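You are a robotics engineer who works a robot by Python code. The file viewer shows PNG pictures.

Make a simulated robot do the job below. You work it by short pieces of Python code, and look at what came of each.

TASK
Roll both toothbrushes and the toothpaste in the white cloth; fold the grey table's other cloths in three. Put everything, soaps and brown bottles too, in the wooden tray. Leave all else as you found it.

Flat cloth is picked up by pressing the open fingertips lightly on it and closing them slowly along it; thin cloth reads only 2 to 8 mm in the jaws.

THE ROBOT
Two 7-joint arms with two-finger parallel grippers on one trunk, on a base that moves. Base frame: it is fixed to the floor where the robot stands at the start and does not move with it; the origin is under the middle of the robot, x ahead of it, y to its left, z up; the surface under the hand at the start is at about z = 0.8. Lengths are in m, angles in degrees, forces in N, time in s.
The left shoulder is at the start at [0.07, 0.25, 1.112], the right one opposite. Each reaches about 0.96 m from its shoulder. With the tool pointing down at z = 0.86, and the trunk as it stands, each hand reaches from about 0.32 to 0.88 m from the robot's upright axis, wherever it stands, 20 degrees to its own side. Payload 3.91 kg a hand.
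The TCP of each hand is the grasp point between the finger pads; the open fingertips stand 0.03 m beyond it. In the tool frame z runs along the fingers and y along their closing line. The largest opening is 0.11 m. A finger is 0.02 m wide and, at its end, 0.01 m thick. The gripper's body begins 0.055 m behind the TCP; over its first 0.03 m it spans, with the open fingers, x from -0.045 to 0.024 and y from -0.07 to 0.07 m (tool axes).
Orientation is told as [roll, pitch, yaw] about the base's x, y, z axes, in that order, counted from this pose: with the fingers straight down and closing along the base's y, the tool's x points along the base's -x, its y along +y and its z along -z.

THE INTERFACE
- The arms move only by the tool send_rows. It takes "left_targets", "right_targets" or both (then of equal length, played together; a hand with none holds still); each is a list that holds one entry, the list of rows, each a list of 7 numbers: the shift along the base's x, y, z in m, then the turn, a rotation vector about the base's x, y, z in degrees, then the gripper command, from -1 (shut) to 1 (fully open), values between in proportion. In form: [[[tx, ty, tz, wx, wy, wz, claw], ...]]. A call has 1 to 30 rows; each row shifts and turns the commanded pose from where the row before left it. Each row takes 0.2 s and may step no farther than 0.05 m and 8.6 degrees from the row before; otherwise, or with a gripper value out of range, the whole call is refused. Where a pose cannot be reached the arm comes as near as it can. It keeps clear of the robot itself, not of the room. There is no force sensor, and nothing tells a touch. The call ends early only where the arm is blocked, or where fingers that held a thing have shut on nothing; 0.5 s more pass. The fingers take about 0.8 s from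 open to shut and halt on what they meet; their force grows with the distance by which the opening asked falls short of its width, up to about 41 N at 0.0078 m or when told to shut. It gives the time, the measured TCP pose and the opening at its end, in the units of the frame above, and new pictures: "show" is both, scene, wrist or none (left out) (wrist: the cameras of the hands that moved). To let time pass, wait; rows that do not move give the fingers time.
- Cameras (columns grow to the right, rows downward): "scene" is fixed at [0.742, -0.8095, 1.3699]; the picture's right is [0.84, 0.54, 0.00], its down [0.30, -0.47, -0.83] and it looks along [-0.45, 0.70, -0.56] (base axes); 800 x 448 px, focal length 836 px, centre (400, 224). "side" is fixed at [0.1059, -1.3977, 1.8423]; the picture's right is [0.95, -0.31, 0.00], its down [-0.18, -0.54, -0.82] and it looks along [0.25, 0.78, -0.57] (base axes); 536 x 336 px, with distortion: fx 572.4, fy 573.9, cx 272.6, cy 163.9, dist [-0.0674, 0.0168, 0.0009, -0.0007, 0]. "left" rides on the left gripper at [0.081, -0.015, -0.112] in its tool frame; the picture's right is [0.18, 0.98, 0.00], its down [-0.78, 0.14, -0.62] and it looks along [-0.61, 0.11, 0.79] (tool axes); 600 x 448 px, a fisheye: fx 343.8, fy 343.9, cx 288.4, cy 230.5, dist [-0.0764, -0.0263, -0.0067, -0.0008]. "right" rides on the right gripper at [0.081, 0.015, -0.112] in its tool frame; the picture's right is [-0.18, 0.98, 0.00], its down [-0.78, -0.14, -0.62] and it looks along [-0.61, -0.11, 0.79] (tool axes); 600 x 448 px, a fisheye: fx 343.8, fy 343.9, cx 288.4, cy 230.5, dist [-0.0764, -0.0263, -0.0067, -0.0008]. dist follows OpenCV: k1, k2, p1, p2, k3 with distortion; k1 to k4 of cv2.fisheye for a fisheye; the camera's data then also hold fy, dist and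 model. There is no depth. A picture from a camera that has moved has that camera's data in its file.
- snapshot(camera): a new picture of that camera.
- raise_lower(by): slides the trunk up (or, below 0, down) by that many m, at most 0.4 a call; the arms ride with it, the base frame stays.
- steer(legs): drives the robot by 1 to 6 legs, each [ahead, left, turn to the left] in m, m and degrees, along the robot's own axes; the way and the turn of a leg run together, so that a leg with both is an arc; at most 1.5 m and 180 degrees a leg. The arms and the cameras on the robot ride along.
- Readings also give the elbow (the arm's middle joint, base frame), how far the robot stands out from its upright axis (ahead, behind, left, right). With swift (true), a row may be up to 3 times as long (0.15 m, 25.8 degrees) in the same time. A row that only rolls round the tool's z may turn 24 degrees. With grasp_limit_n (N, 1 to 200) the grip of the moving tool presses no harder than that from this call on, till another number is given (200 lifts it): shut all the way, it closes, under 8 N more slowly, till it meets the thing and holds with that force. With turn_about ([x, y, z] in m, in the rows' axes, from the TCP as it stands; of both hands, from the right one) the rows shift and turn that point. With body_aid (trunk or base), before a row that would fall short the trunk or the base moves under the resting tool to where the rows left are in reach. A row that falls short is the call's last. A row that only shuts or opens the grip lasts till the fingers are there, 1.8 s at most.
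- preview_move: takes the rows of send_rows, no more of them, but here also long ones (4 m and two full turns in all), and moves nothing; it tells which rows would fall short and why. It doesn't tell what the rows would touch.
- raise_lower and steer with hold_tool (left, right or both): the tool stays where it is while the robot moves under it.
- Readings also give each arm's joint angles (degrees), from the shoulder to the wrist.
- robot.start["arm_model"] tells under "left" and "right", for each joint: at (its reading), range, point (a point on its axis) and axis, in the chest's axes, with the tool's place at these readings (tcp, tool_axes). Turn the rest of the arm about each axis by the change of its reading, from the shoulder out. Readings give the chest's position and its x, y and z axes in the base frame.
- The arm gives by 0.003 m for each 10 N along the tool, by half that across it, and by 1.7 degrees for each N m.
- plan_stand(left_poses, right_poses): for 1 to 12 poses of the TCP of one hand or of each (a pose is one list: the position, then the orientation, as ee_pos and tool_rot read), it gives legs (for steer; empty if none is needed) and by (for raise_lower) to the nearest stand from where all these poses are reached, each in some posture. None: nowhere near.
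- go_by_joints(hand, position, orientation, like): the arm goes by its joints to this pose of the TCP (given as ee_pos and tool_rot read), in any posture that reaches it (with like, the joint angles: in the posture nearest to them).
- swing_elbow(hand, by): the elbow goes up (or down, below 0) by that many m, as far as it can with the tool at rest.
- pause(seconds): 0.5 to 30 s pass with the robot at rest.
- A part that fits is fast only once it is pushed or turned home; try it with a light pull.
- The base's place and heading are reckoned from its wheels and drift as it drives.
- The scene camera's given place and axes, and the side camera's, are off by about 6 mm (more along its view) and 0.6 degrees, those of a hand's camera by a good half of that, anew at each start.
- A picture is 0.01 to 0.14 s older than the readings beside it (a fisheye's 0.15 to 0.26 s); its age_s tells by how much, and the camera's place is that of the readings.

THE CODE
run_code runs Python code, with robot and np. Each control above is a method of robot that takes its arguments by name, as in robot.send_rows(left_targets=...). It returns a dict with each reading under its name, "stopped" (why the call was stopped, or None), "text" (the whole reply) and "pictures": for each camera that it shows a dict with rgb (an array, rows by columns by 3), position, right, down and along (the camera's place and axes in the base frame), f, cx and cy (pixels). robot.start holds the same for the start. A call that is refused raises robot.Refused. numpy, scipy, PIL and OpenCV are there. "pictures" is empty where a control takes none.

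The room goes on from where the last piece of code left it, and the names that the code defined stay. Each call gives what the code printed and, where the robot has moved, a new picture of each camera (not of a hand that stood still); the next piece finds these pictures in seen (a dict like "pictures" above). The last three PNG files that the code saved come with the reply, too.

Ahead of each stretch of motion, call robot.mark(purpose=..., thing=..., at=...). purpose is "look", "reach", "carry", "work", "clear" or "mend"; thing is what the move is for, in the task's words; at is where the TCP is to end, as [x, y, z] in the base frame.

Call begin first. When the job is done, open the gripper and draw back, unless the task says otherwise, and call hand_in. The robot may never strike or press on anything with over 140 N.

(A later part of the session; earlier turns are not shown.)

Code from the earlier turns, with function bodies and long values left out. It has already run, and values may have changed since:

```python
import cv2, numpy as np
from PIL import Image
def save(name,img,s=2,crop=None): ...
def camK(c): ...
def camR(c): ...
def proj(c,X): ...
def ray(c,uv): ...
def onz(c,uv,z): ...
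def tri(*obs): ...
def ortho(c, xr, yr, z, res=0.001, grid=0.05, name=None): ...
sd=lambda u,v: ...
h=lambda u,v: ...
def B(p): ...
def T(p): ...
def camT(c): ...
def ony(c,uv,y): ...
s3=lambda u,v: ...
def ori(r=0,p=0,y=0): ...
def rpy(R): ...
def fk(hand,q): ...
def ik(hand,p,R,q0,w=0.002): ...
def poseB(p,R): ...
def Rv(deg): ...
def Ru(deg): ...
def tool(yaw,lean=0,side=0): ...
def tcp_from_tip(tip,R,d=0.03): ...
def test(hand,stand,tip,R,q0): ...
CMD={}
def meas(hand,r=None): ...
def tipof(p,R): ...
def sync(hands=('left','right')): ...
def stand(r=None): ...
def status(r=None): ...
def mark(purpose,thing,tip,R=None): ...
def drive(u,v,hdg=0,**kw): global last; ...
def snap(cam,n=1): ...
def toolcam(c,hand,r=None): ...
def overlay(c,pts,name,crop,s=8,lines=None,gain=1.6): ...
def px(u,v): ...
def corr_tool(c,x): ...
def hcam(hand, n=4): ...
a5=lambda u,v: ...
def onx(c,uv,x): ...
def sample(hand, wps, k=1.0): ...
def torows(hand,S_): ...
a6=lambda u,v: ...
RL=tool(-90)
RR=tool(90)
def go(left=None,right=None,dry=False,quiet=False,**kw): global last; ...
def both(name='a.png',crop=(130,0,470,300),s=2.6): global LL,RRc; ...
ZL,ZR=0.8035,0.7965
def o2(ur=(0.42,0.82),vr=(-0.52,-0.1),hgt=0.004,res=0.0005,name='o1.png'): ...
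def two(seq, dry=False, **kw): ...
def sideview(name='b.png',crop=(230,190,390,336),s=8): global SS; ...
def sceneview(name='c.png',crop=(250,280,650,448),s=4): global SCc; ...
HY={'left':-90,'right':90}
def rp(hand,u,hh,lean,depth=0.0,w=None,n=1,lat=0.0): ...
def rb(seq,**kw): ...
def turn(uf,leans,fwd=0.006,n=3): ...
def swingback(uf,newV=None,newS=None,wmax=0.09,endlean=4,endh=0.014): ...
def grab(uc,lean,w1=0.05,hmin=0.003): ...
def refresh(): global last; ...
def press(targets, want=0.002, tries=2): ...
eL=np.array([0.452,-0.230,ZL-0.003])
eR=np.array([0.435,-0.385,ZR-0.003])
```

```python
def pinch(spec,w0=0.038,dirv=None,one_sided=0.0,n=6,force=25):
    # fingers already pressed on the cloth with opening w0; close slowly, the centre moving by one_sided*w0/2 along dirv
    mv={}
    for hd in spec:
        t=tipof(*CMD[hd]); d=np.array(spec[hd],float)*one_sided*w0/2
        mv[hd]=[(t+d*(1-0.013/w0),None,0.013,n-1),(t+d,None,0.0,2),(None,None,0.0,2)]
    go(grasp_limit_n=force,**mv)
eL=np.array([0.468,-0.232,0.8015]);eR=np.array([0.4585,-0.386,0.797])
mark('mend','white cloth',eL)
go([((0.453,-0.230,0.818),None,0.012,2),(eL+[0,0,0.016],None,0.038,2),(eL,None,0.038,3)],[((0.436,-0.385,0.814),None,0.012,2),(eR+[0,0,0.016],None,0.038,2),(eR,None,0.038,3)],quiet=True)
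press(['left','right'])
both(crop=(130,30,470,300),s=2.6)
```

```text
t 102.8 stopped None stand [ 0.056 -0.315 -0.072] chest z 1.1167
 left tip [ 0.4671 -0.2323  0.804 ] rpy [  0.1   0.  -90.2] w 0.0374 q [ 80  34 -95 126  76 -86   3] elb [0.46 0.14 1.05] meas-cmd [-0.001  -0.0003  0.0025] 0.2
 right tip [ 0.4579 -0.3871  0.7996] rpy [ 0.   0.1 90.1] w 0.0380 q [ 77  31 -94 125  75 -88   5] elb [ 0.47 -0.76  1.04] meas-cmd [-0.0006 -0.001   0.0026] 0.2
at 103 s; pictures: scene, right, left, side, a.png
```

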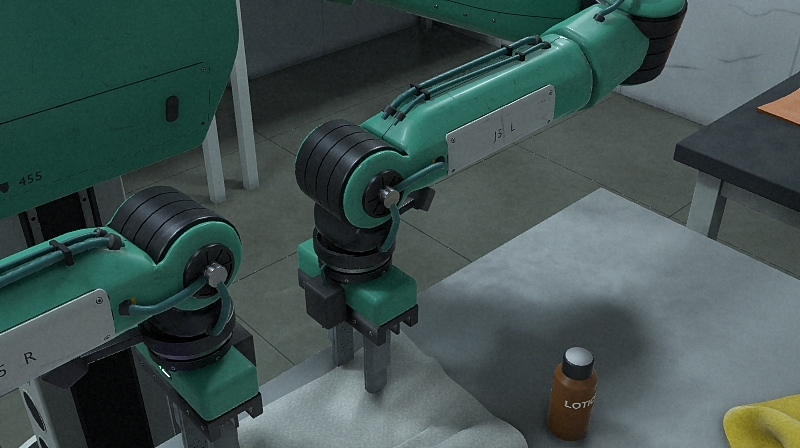

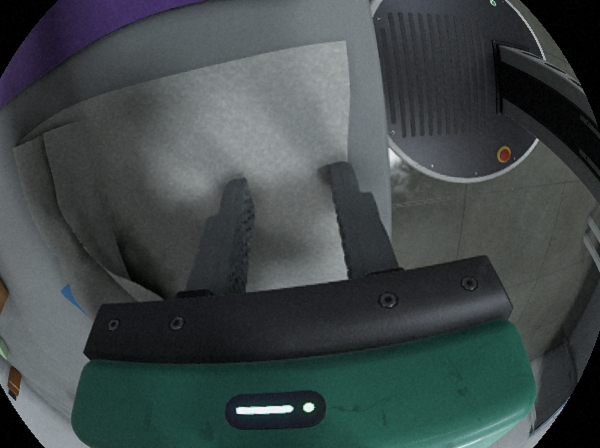

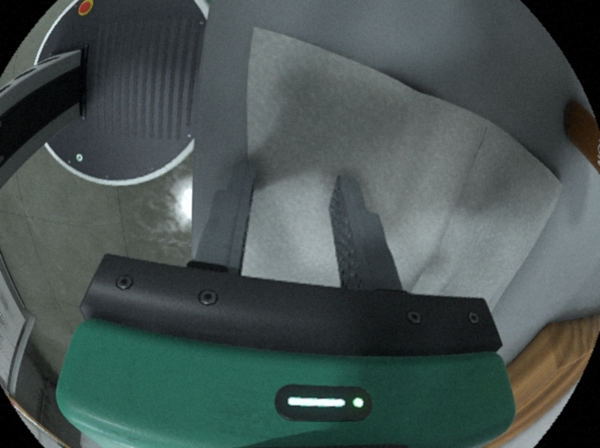

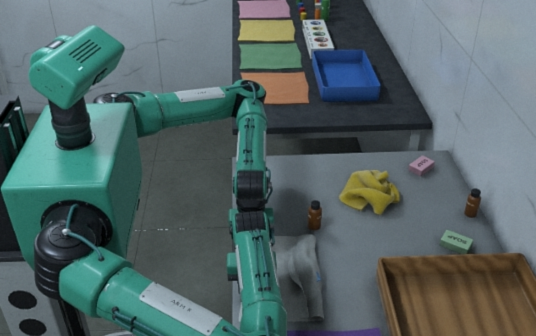

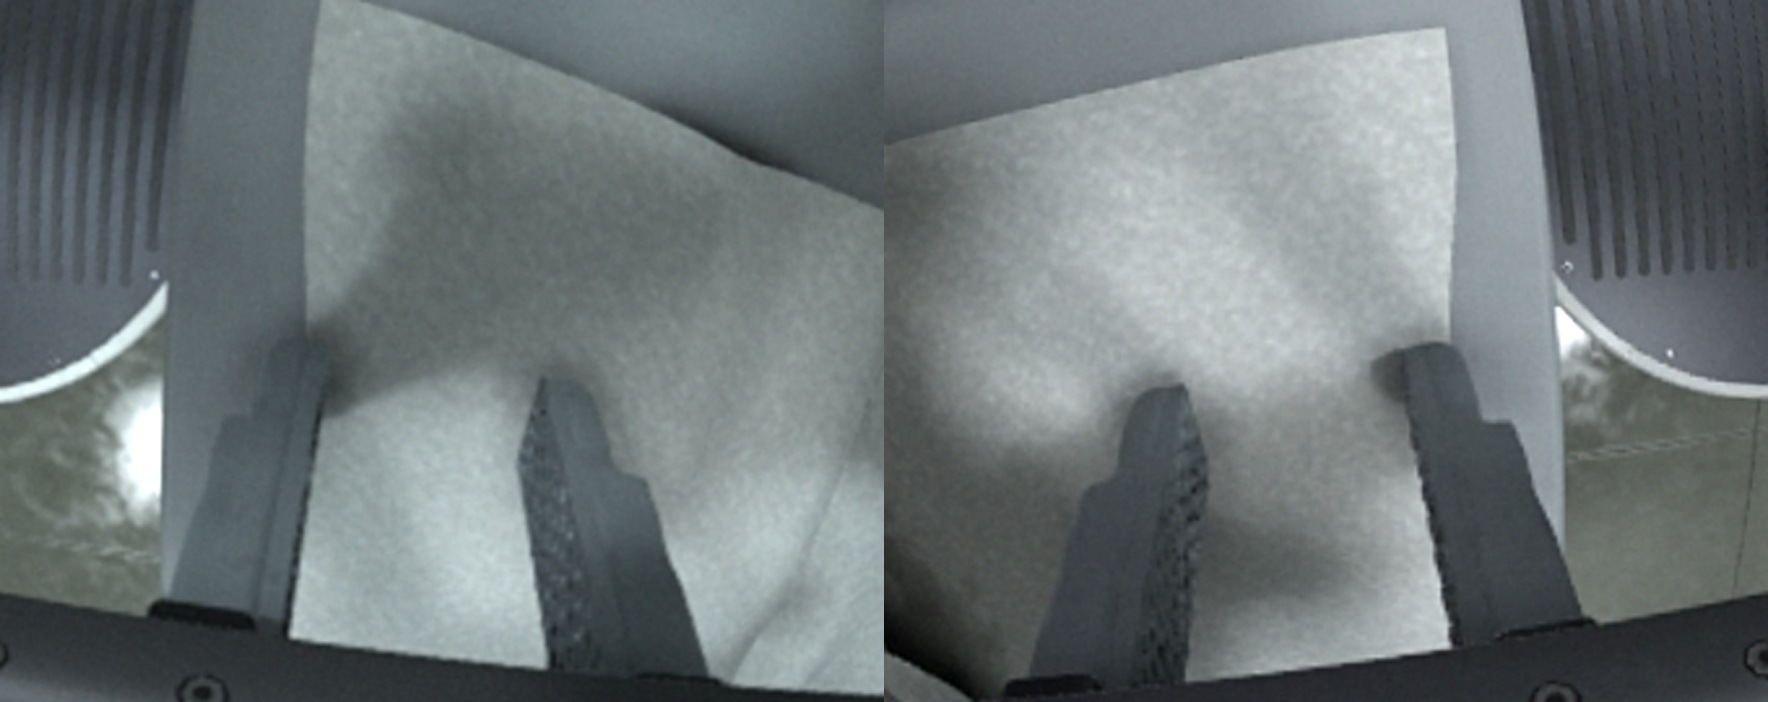

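```python
mark('work','white cloth',eL+[0.015,0,0])
pinch({'left':(1,0,0),'right':(1,0,0)},one_sided=0.8)
both(crop=(60,0,540,320),s=1.9);sideview();sceneview(crop=(200,290,620,448),s=4)
```

```text
t 104.8 stopped None stand [ 0.056 -0.315 -0.072] chest z 1.1167
 left tip [ 0.4826 -0.2324  0.804 ] rpy [ -0.1  -0.2 -90. ] w 0.0016 q [ 80  34 -94 123  77 -86   0] elb [0.46 0.14 1.05] meas-cmd [-0.0005 -0.0003  0.0025] 0.2
 right tip [ 0.4728 -0.3867  0.7994] rpy [-0.1  0.1 90.2] w 0.0000 q [ 78  31 -93 123  76 -88   2] elb [ 0.47 -0.76  1.04] meas-cmd [-0.0009 -0.0006  0.0024] 0.3
at 105 s; pictures: scene, right, left, side, a.png, b.png, c.png
```

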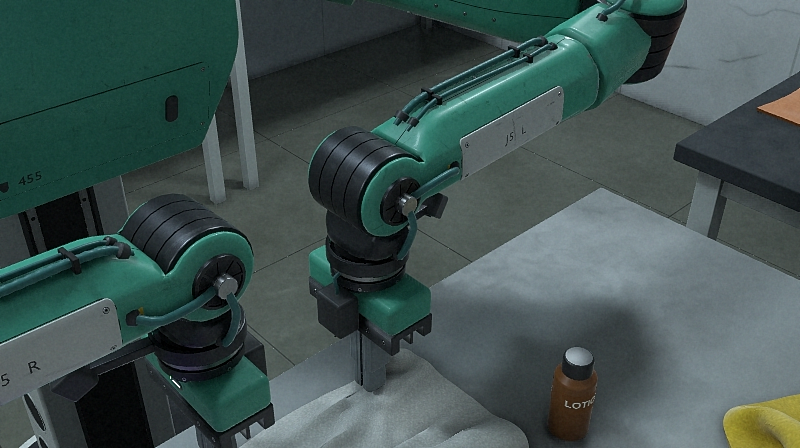

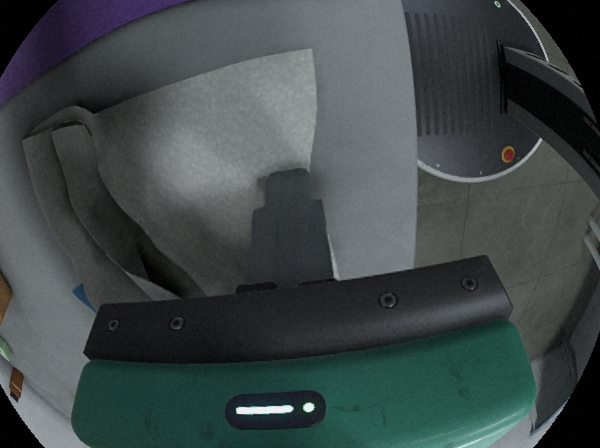

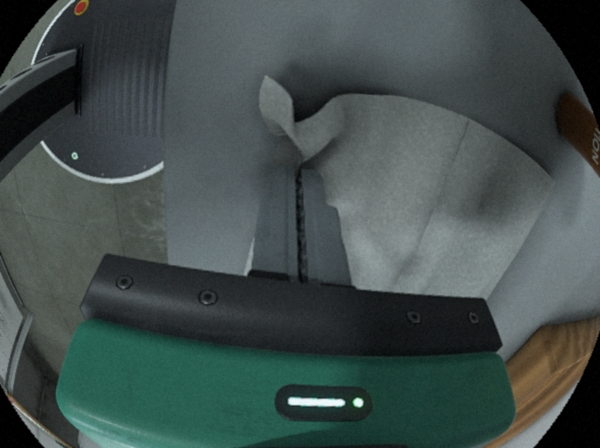

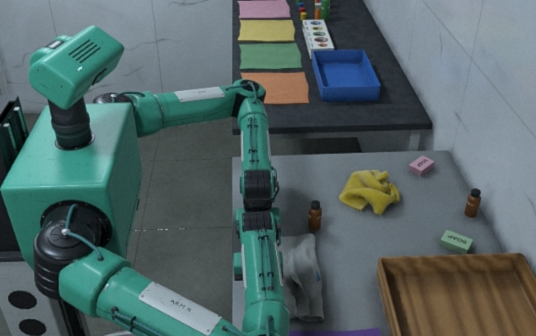

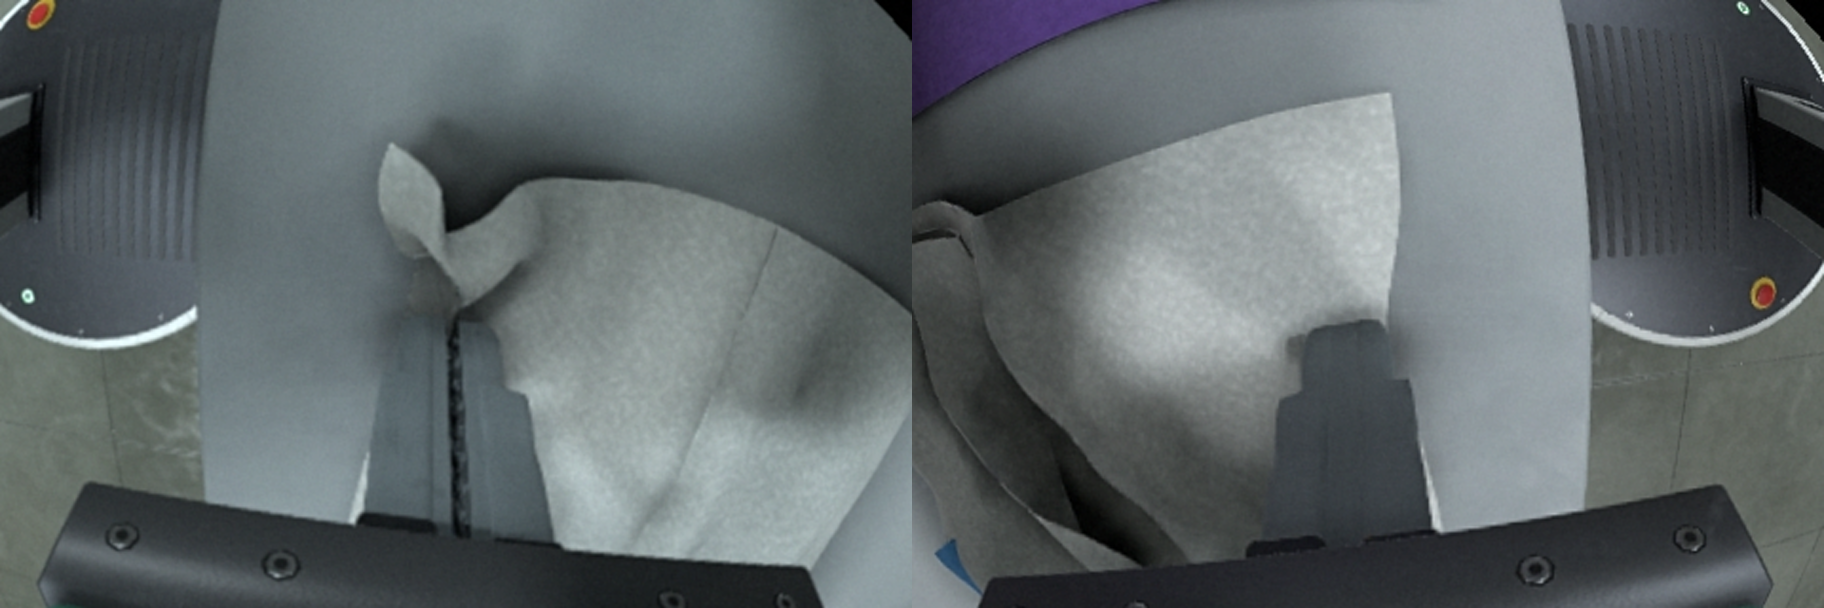

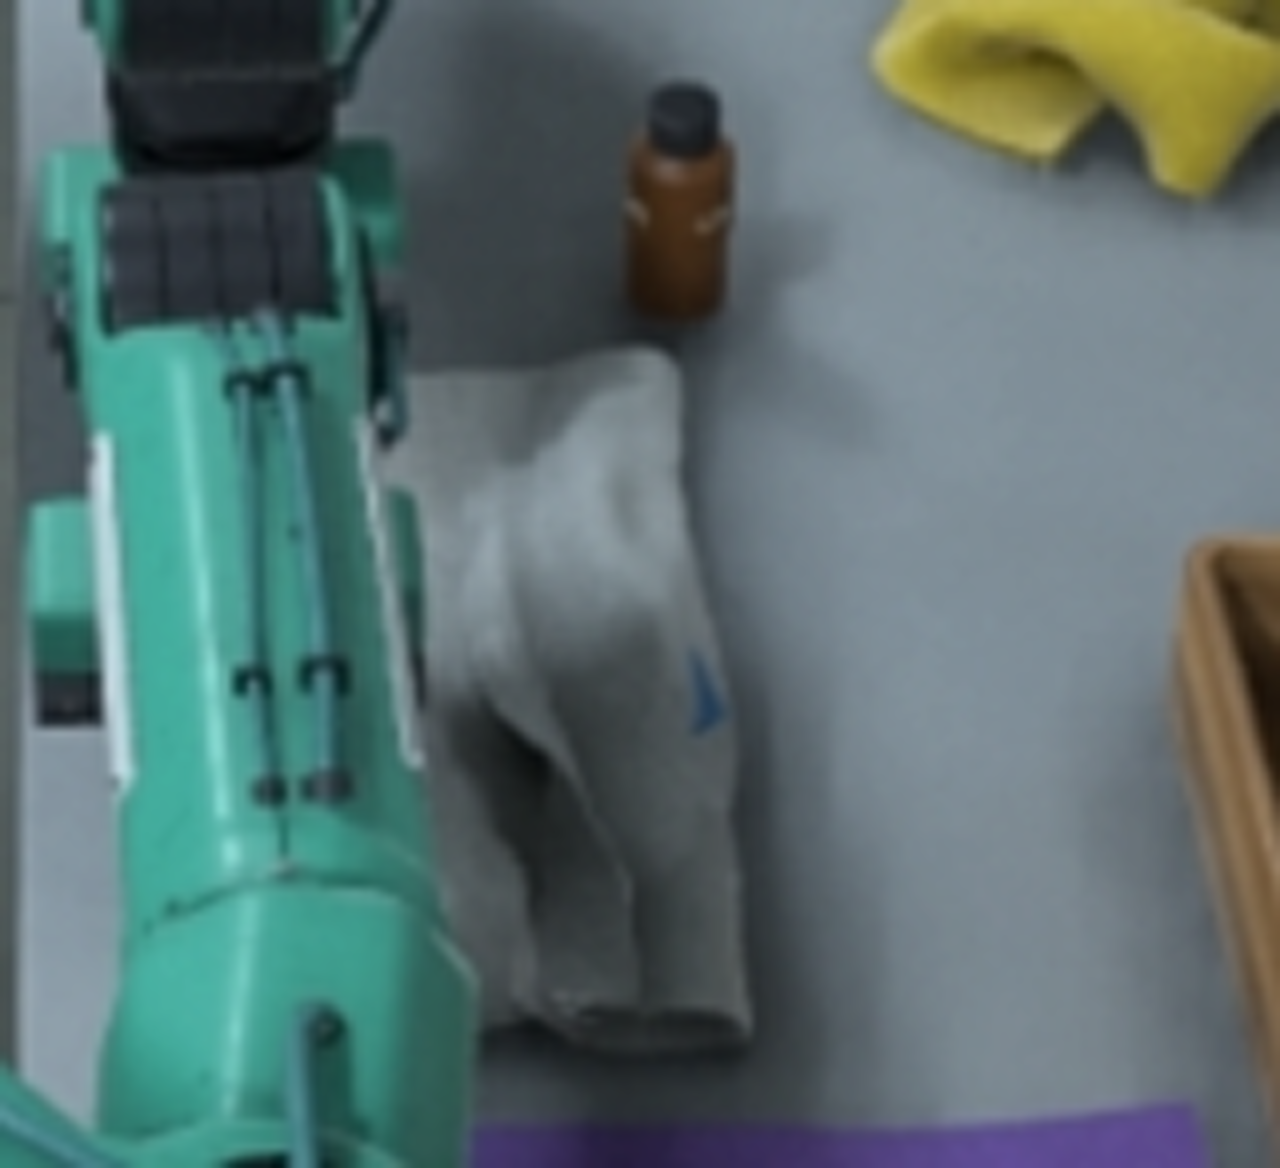

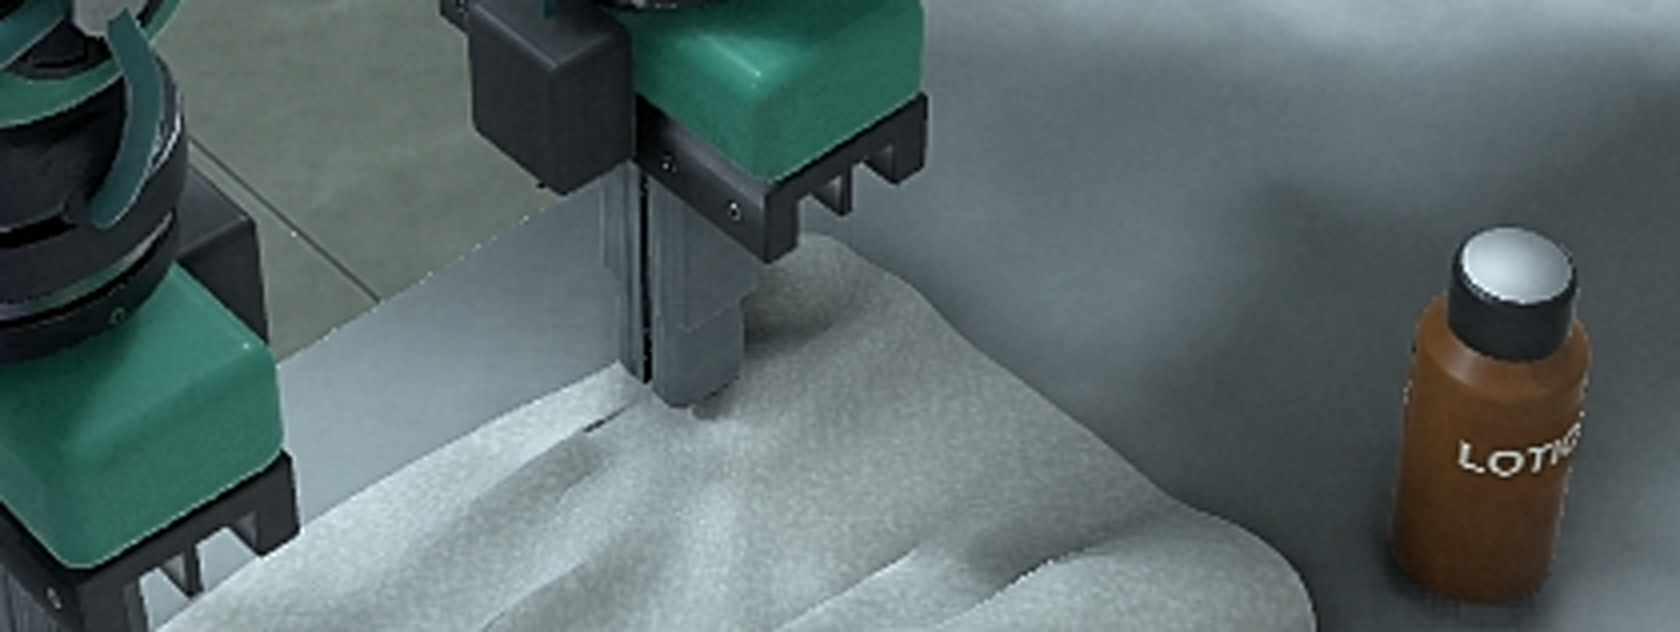

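```python
eR=np.array([0.4895,-0.386,0.797])
mark('mend','white cloth',eR)
go(right=[((0.475,-0.386,0.815),None,0.012,2),(eR+[0,0,0.016],None,0.042,2),(eR,None,0.042,3)],quiet=True)
press(['right'])
RRc=hcam('right'); overlay(RRc,[],'b.png',(130,30,470,300),3,gain=1.5)
pinch({'right':(1,0,0)},w0=0.042,n=7)
both(crop=(60,0,540,320),s=1.9)
```

```text
t 106.5 stopped None stand [ 0.056 -0.315 -0.072] chest z 1.1165
 left tip [ 0.4825 -0.2325  0.8041] rpy [ -0.1  -0.2 -90. ] w 0.0016 q [ 80  34 -94 123  77 -86   0] elb [0.46 0.14 1.05] meas-cmd [-0.0007 -0.0004  0.0026] 0.2
 right tip [ 0.4888 -0.3872  0.7992] rpy [ 0.1  0.  90.2] w 0.0421 q [ 78  31 -93 121  76 -88   0] elb [ 0.47 -0.76  1.04] meas-cmd [-0.0007 -0.0012  0.0022] 0.2
t 110.6 stopped None stand [ 0.056 -0.315 -0.072] chest z 1.1164
 left tip [ 0.4824 -0.2324  0.804 ] rpy [ -0.1  -0.2 -90. ] w 0.0016 q [ 80  34 -94 123  77 -86   0] elb [0.46 0.14 1.05] meas-cmd [-0.0007 -0.0003  0.0025] 0.2
 right tip [ 0.4893 -0.3867  0.7992] rpy [-0.1 -0.1 90. ] w 0.0018 q [ 78  31 -93 121  76 -88   0] elb [ 0.47 -0.76  1.04] meas-cmd [-0.0003 -0.0008  0.0022] 0.1
at 111 s; pictures: scene, right, side, b.png, a.png
```

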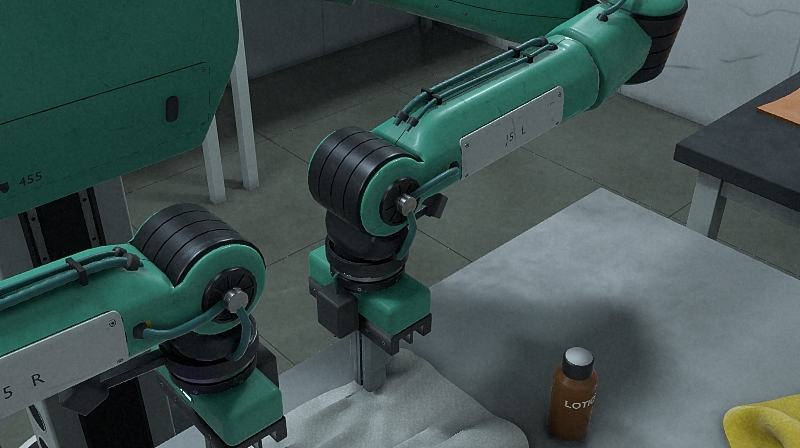

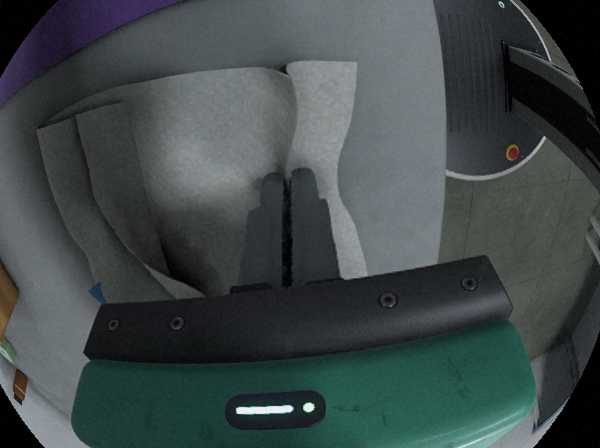

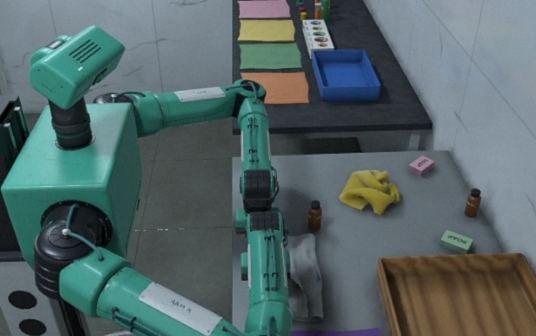

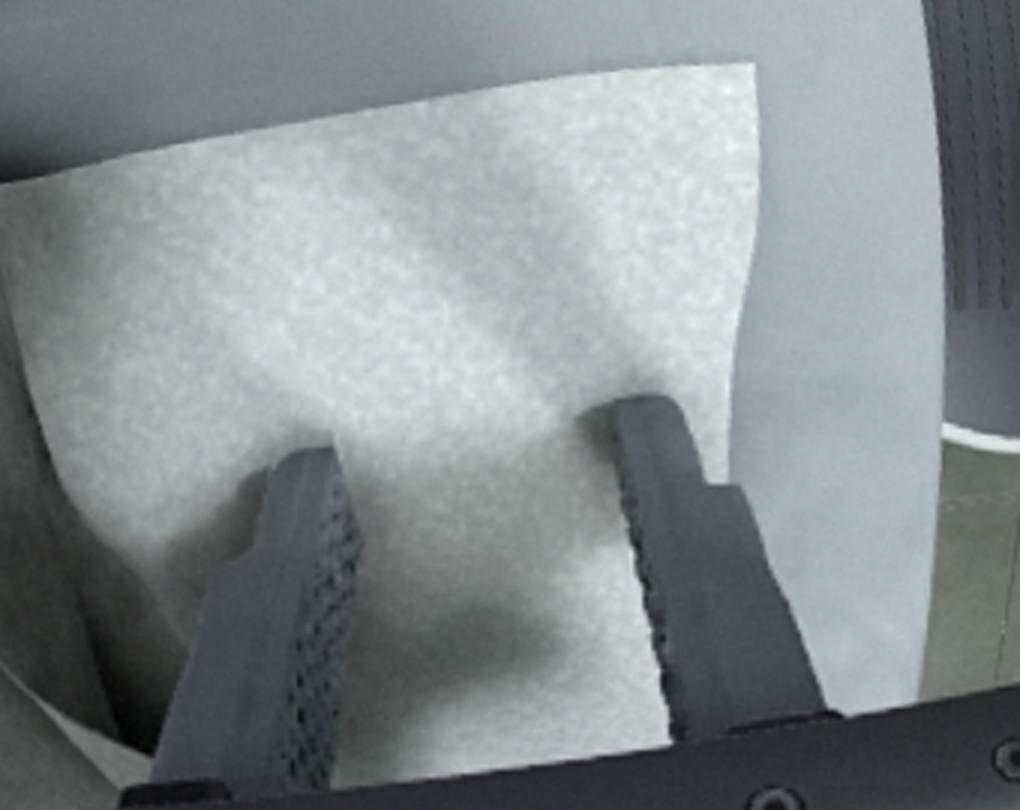

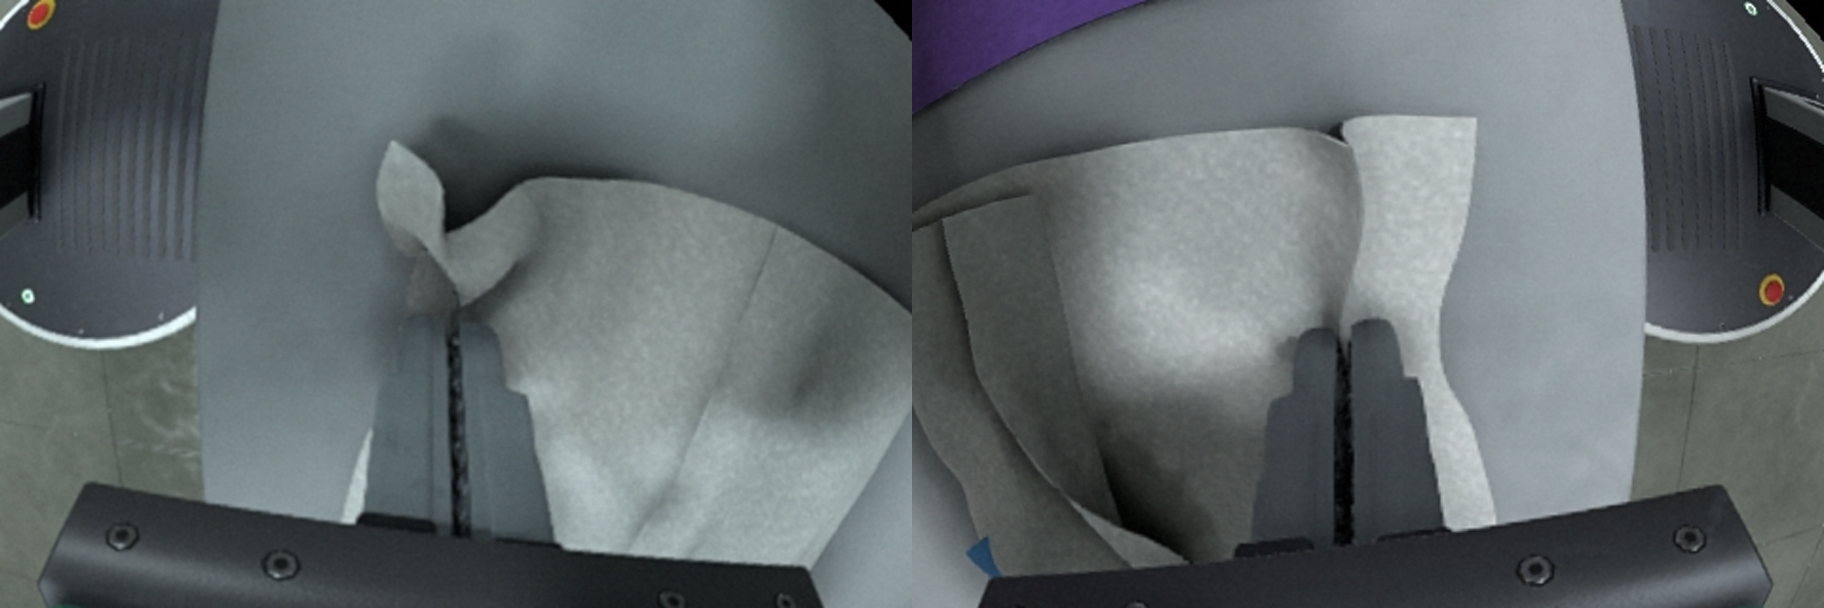

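```python
sideview(crop=(260,210,350,336),s=10)
a=ortho(SS,(0.45,0.70),(-0.52,-0.12),0.802,res=0.0005);b=ortho(SS,(0.45,0.70),(-0.52,-0.12),0.825,res=0.0005)
Image.fromarray(np.hstack([a,b])).save('a.png')
o2((0.42,0.70),(-0.49,-0.13),hgt=0.004,res=0.0004)
```

```text
at 111 s; pictures: b.png, a.png, o1.png
```

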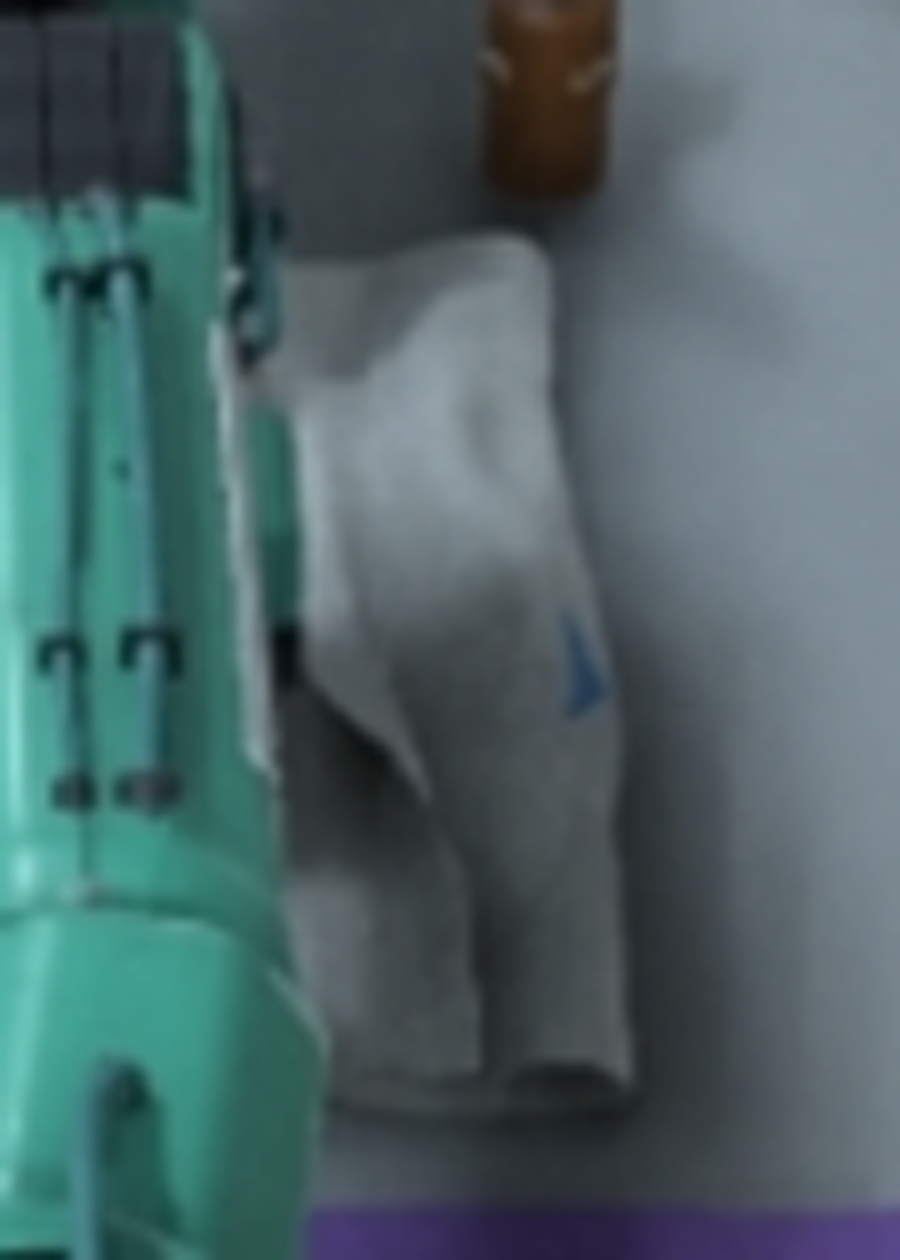

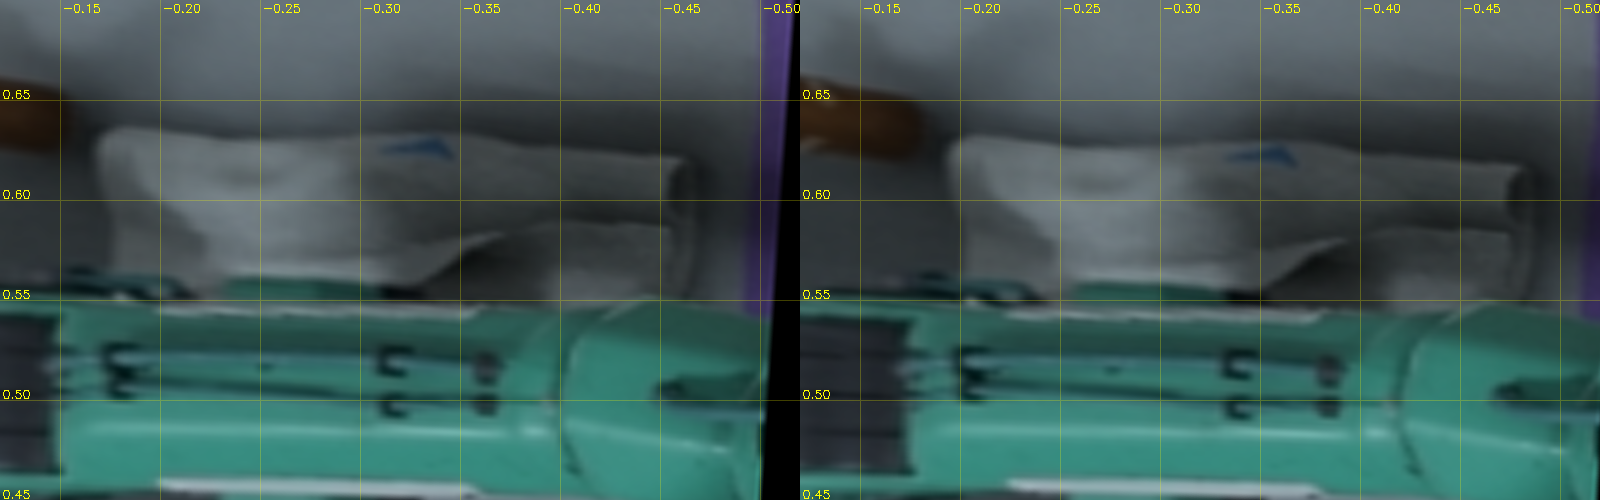

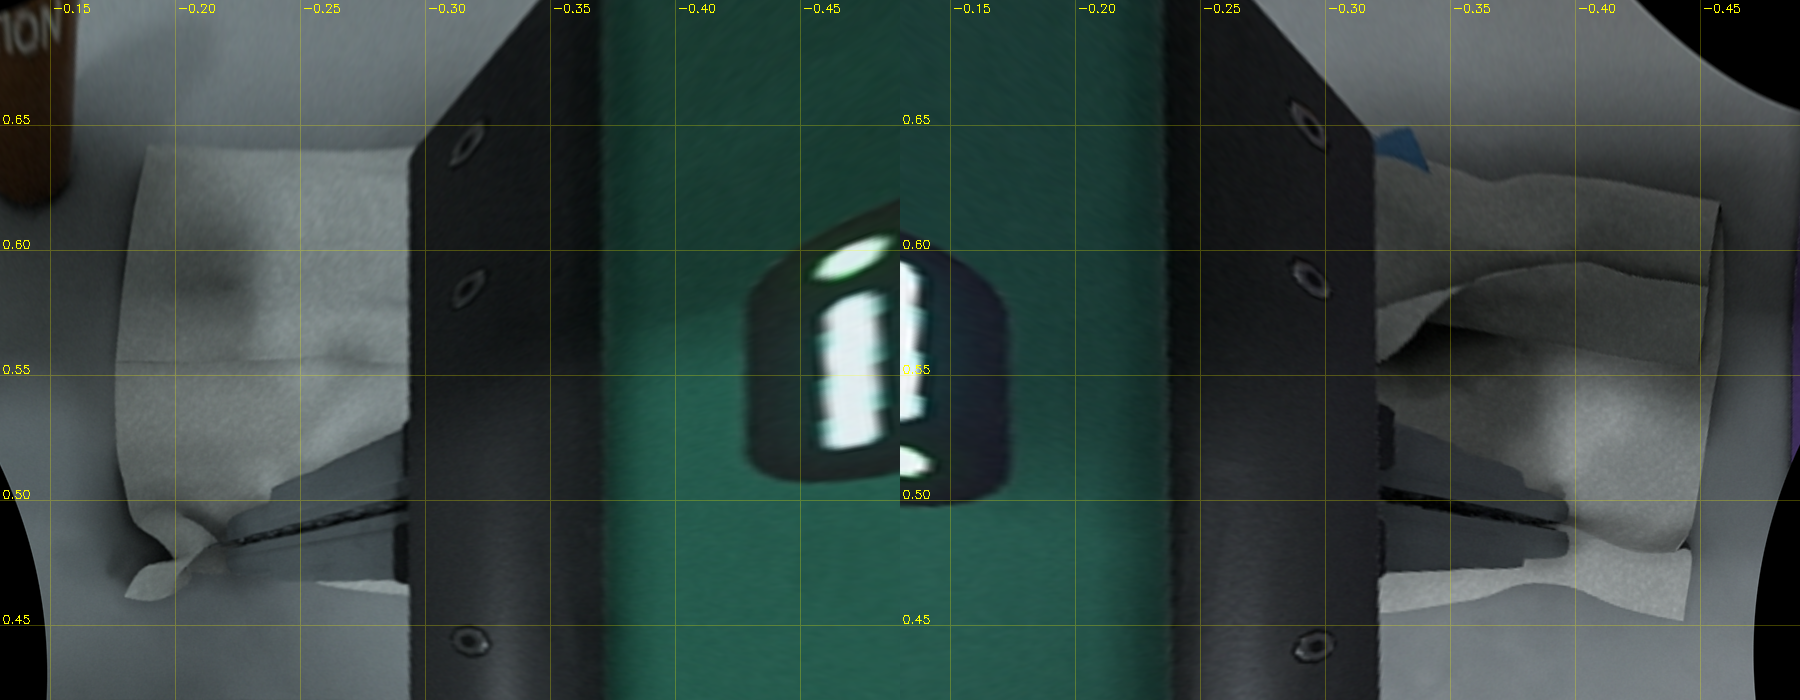

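```python
Lp=[(0.50,-0.233,0.032,4,3),(0.54,-0.235,0.068,10,3),(0.585,-0.238,0.088,16,3),(0.628,-0.240,0.07,22,3),(0.648,-0.240,0.038,26,3)]
Rp=[(0.503,-0.386,0.03,4,3),(0.537,-0.387,0.06,10,3),(0.577,-0.389,0.078,16,3),(0.617,-0.391,0.063,22,3),(0.636,-0.391,0.037,26,3)]
def mk(hand,P_,w=None): return [((u,v,(ZL if hand=='left' else ZR)+hh),tool(HY[hand],ln),w,n) for u,v,hh,ln,n in P_]
r=go(mk('left',Lp),mk('right',Rp),dry=True)
if 'every row' in r['text']:
    mark('work','white cloth',(0.648,-0.24,0.84),tool(-90,26))
    go(mk('left',Lp),mk('right',Rp))
    both(crop=(60,0,540,320),s=1.9);sideview();sceneview(crop=(200,290,620,448),s=4)
```

```text
15 rows: every row is in reach
t 114.1 stopped None stand [ 0.056 -0.315 -0.072] chest z 1.116
 left tip [ 0.6474 -0.2403  0.8417] rpy [-26.    0.  -90.1] w 0.0016 q [  83   19  -89   73  105 -102  -35] elb [0.5  0.05 1.07] meas-cmd [-0.0006 -0.0003  0.0002] 0.1
 right tip [ 0.6357 -0.3926  0.8332] rpy [26.1 -0.1 90.1] w 0.0018 q [  80   20  -86   75  102 -102  -33] elb [ 0.5  -0.68  1.05] meas-cmd [-0.0002 -0.0016 -0.0004] 0.2
at 114 s; pictures: scene, right, left, side, a.png, b.png, c.png
```

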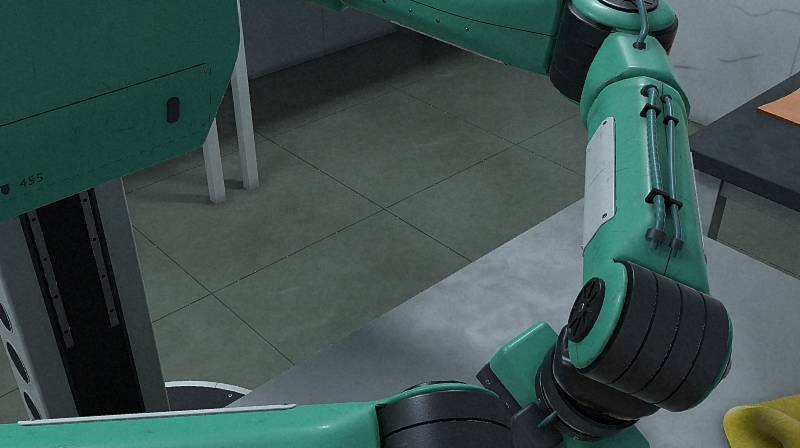

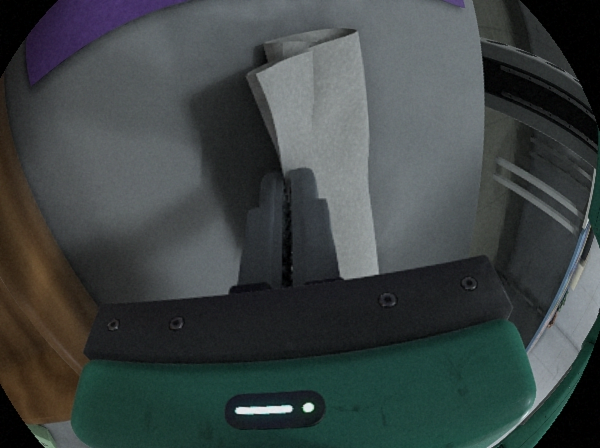

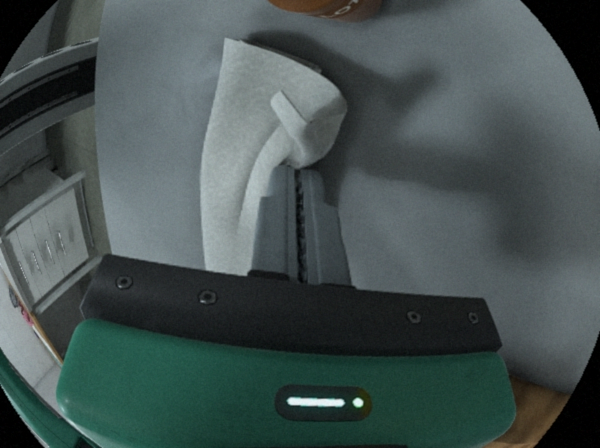

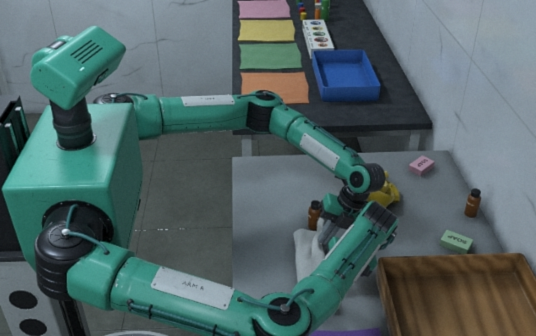

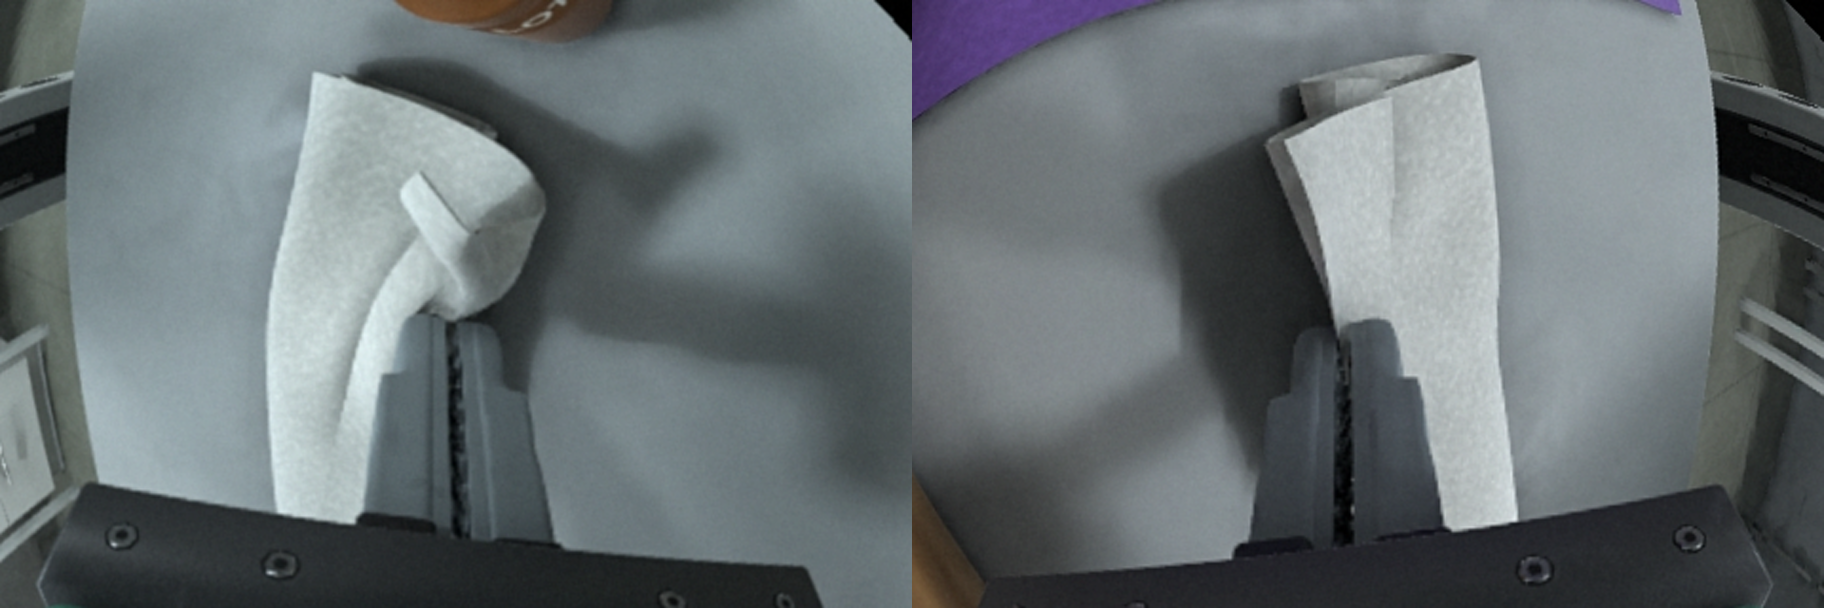

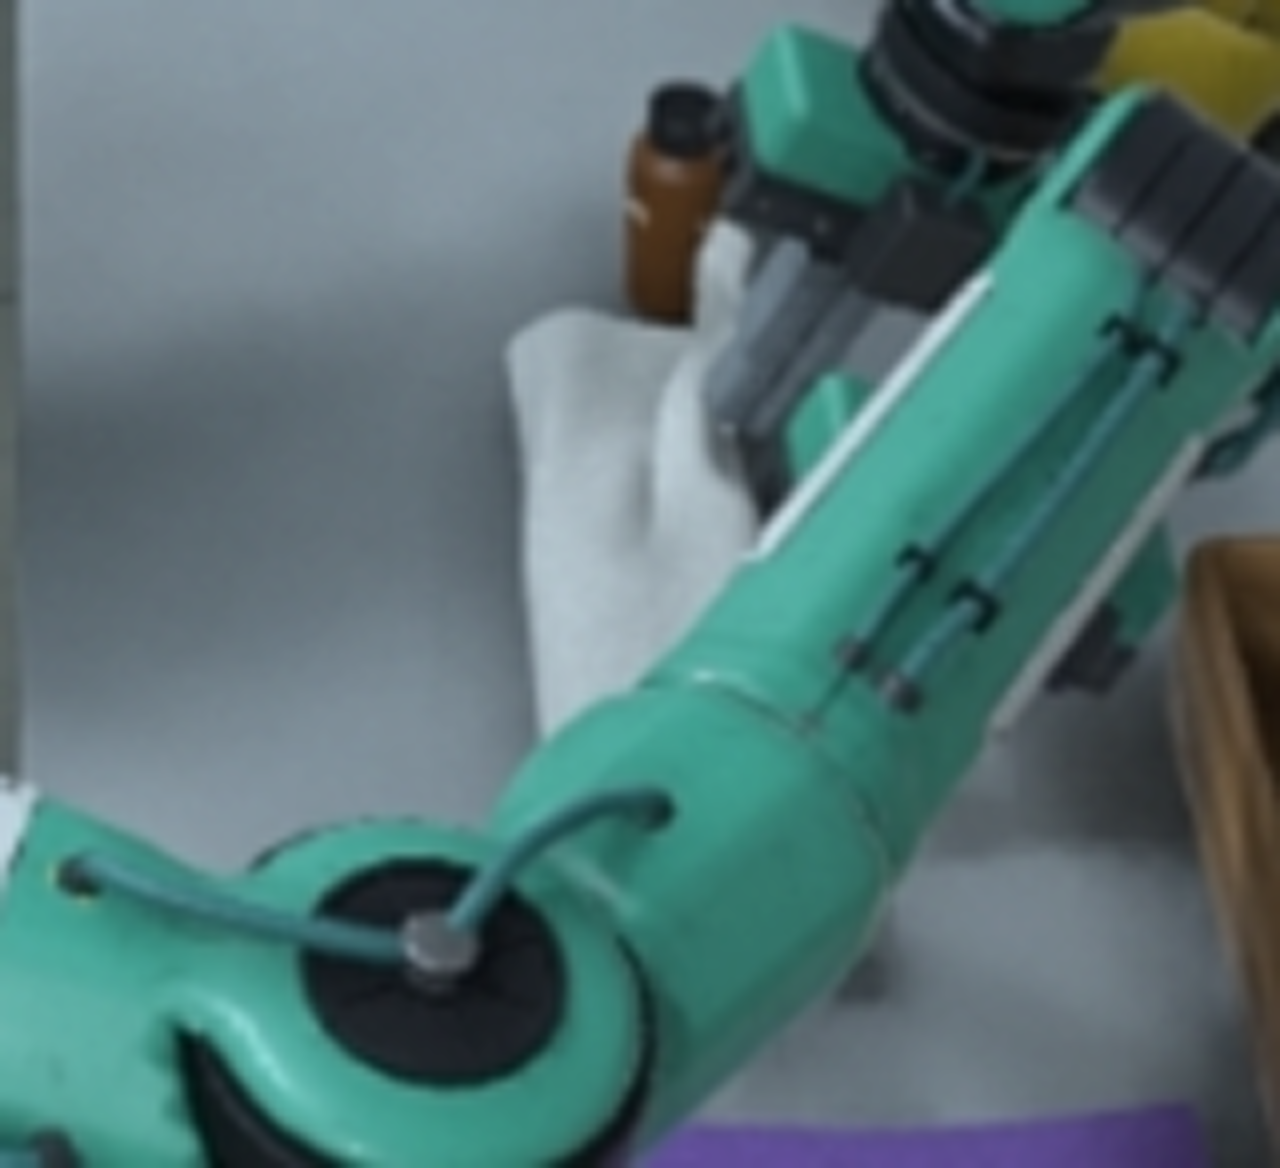

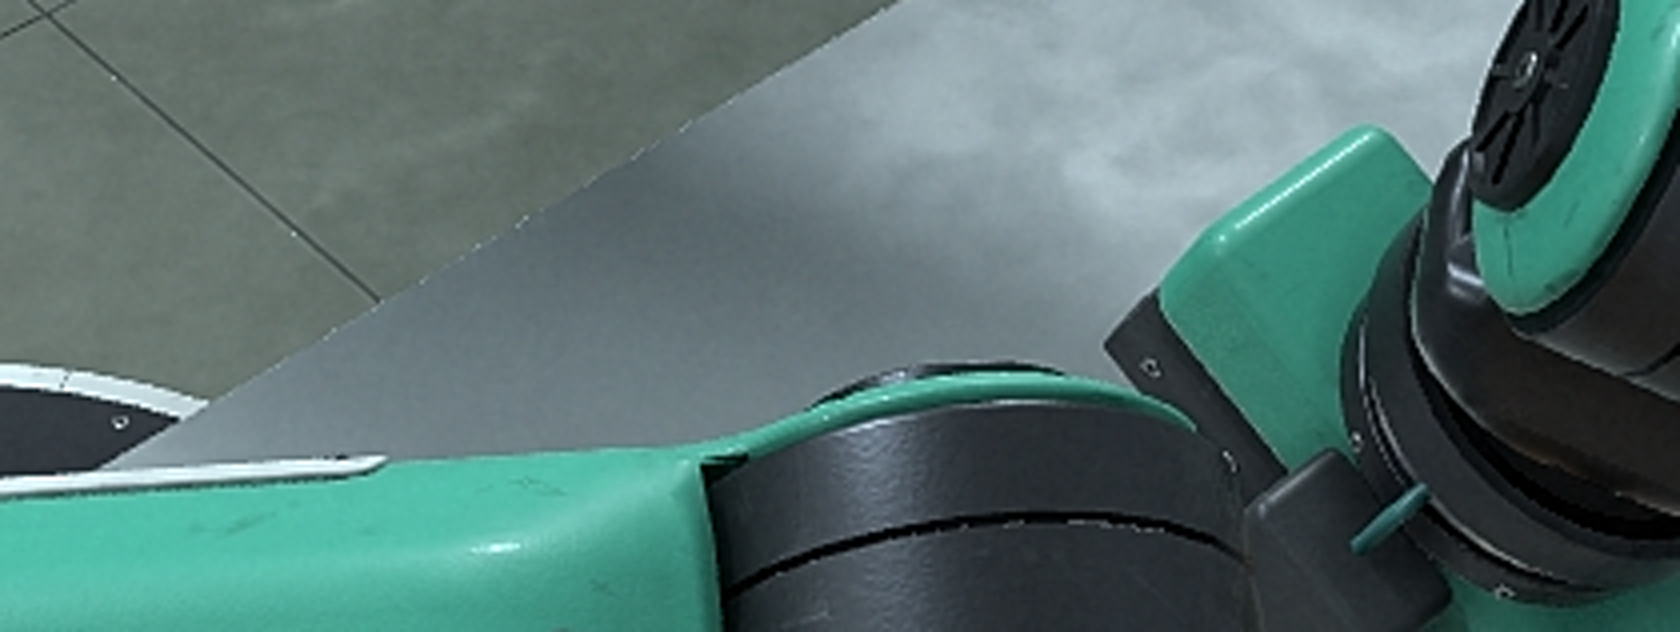

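```python
mark('clear','white cloth',(0.63,-0.24,0.89))
Lp=[(0.651,-0.240,0.033,30,2)];Rp=[(0.640,-0.391,0.032,30,2)]
go(mk('left',Lp),mk('right',Rp),quiet=True)
lw=mk('left',[(0.660,-0.240,0.034,30,2)],0.035)+mk('left',[(0.682,-0.240,0.060,26,3)],0.05)+mk('left',[(0.66,-0.240,0.085,12,3),(0.625,-0.240,0.085,0,3)],0.075)
rw=mk('right',[(0.649,-0.391,0.033,30,2)],0.035)+mk('right',[(0.671,-0.391,0.060,26,3)],0.05)+mk('right',[(0.65,-0.390,0.085,12,3),(0.617,-0.388,0.085,0,3)],0.075)
go(lw,rw)
both(crop=(130,0,470,300),s=2.6);o2((0.52,0.74),(-0.49,-0.13),hgt=0.012,res=0.0004);sideview()
```

```text
t 117.6 stopped None stand [ 0.056 -0.315 -0.072] chest z 1.1157
 left tip [ 0.6244 -0.2403  0.8883] rpy [  0.1   0.  -89.9] w 0.0754 q [ 89  28 -89 100  89 -90 -18] elb [0.48 0.11 1.11] meas-cmd [-0.0006 -0.0003 -0.0002] 0.2
 right tip [ 0.6166 -0.3893  0.8814] rpy [ 0.1 -0.1 89.9] w 0.0746 q [ 86  28 -87 101  87 -92 -17] elb [ 0.48 -0.74  1.09] meas-cmd [-0.0004 -0.0013 -0.0001] 0.2
at 118 s; pictures: scene, right, left, side, a.png, o1.png, b.png
```

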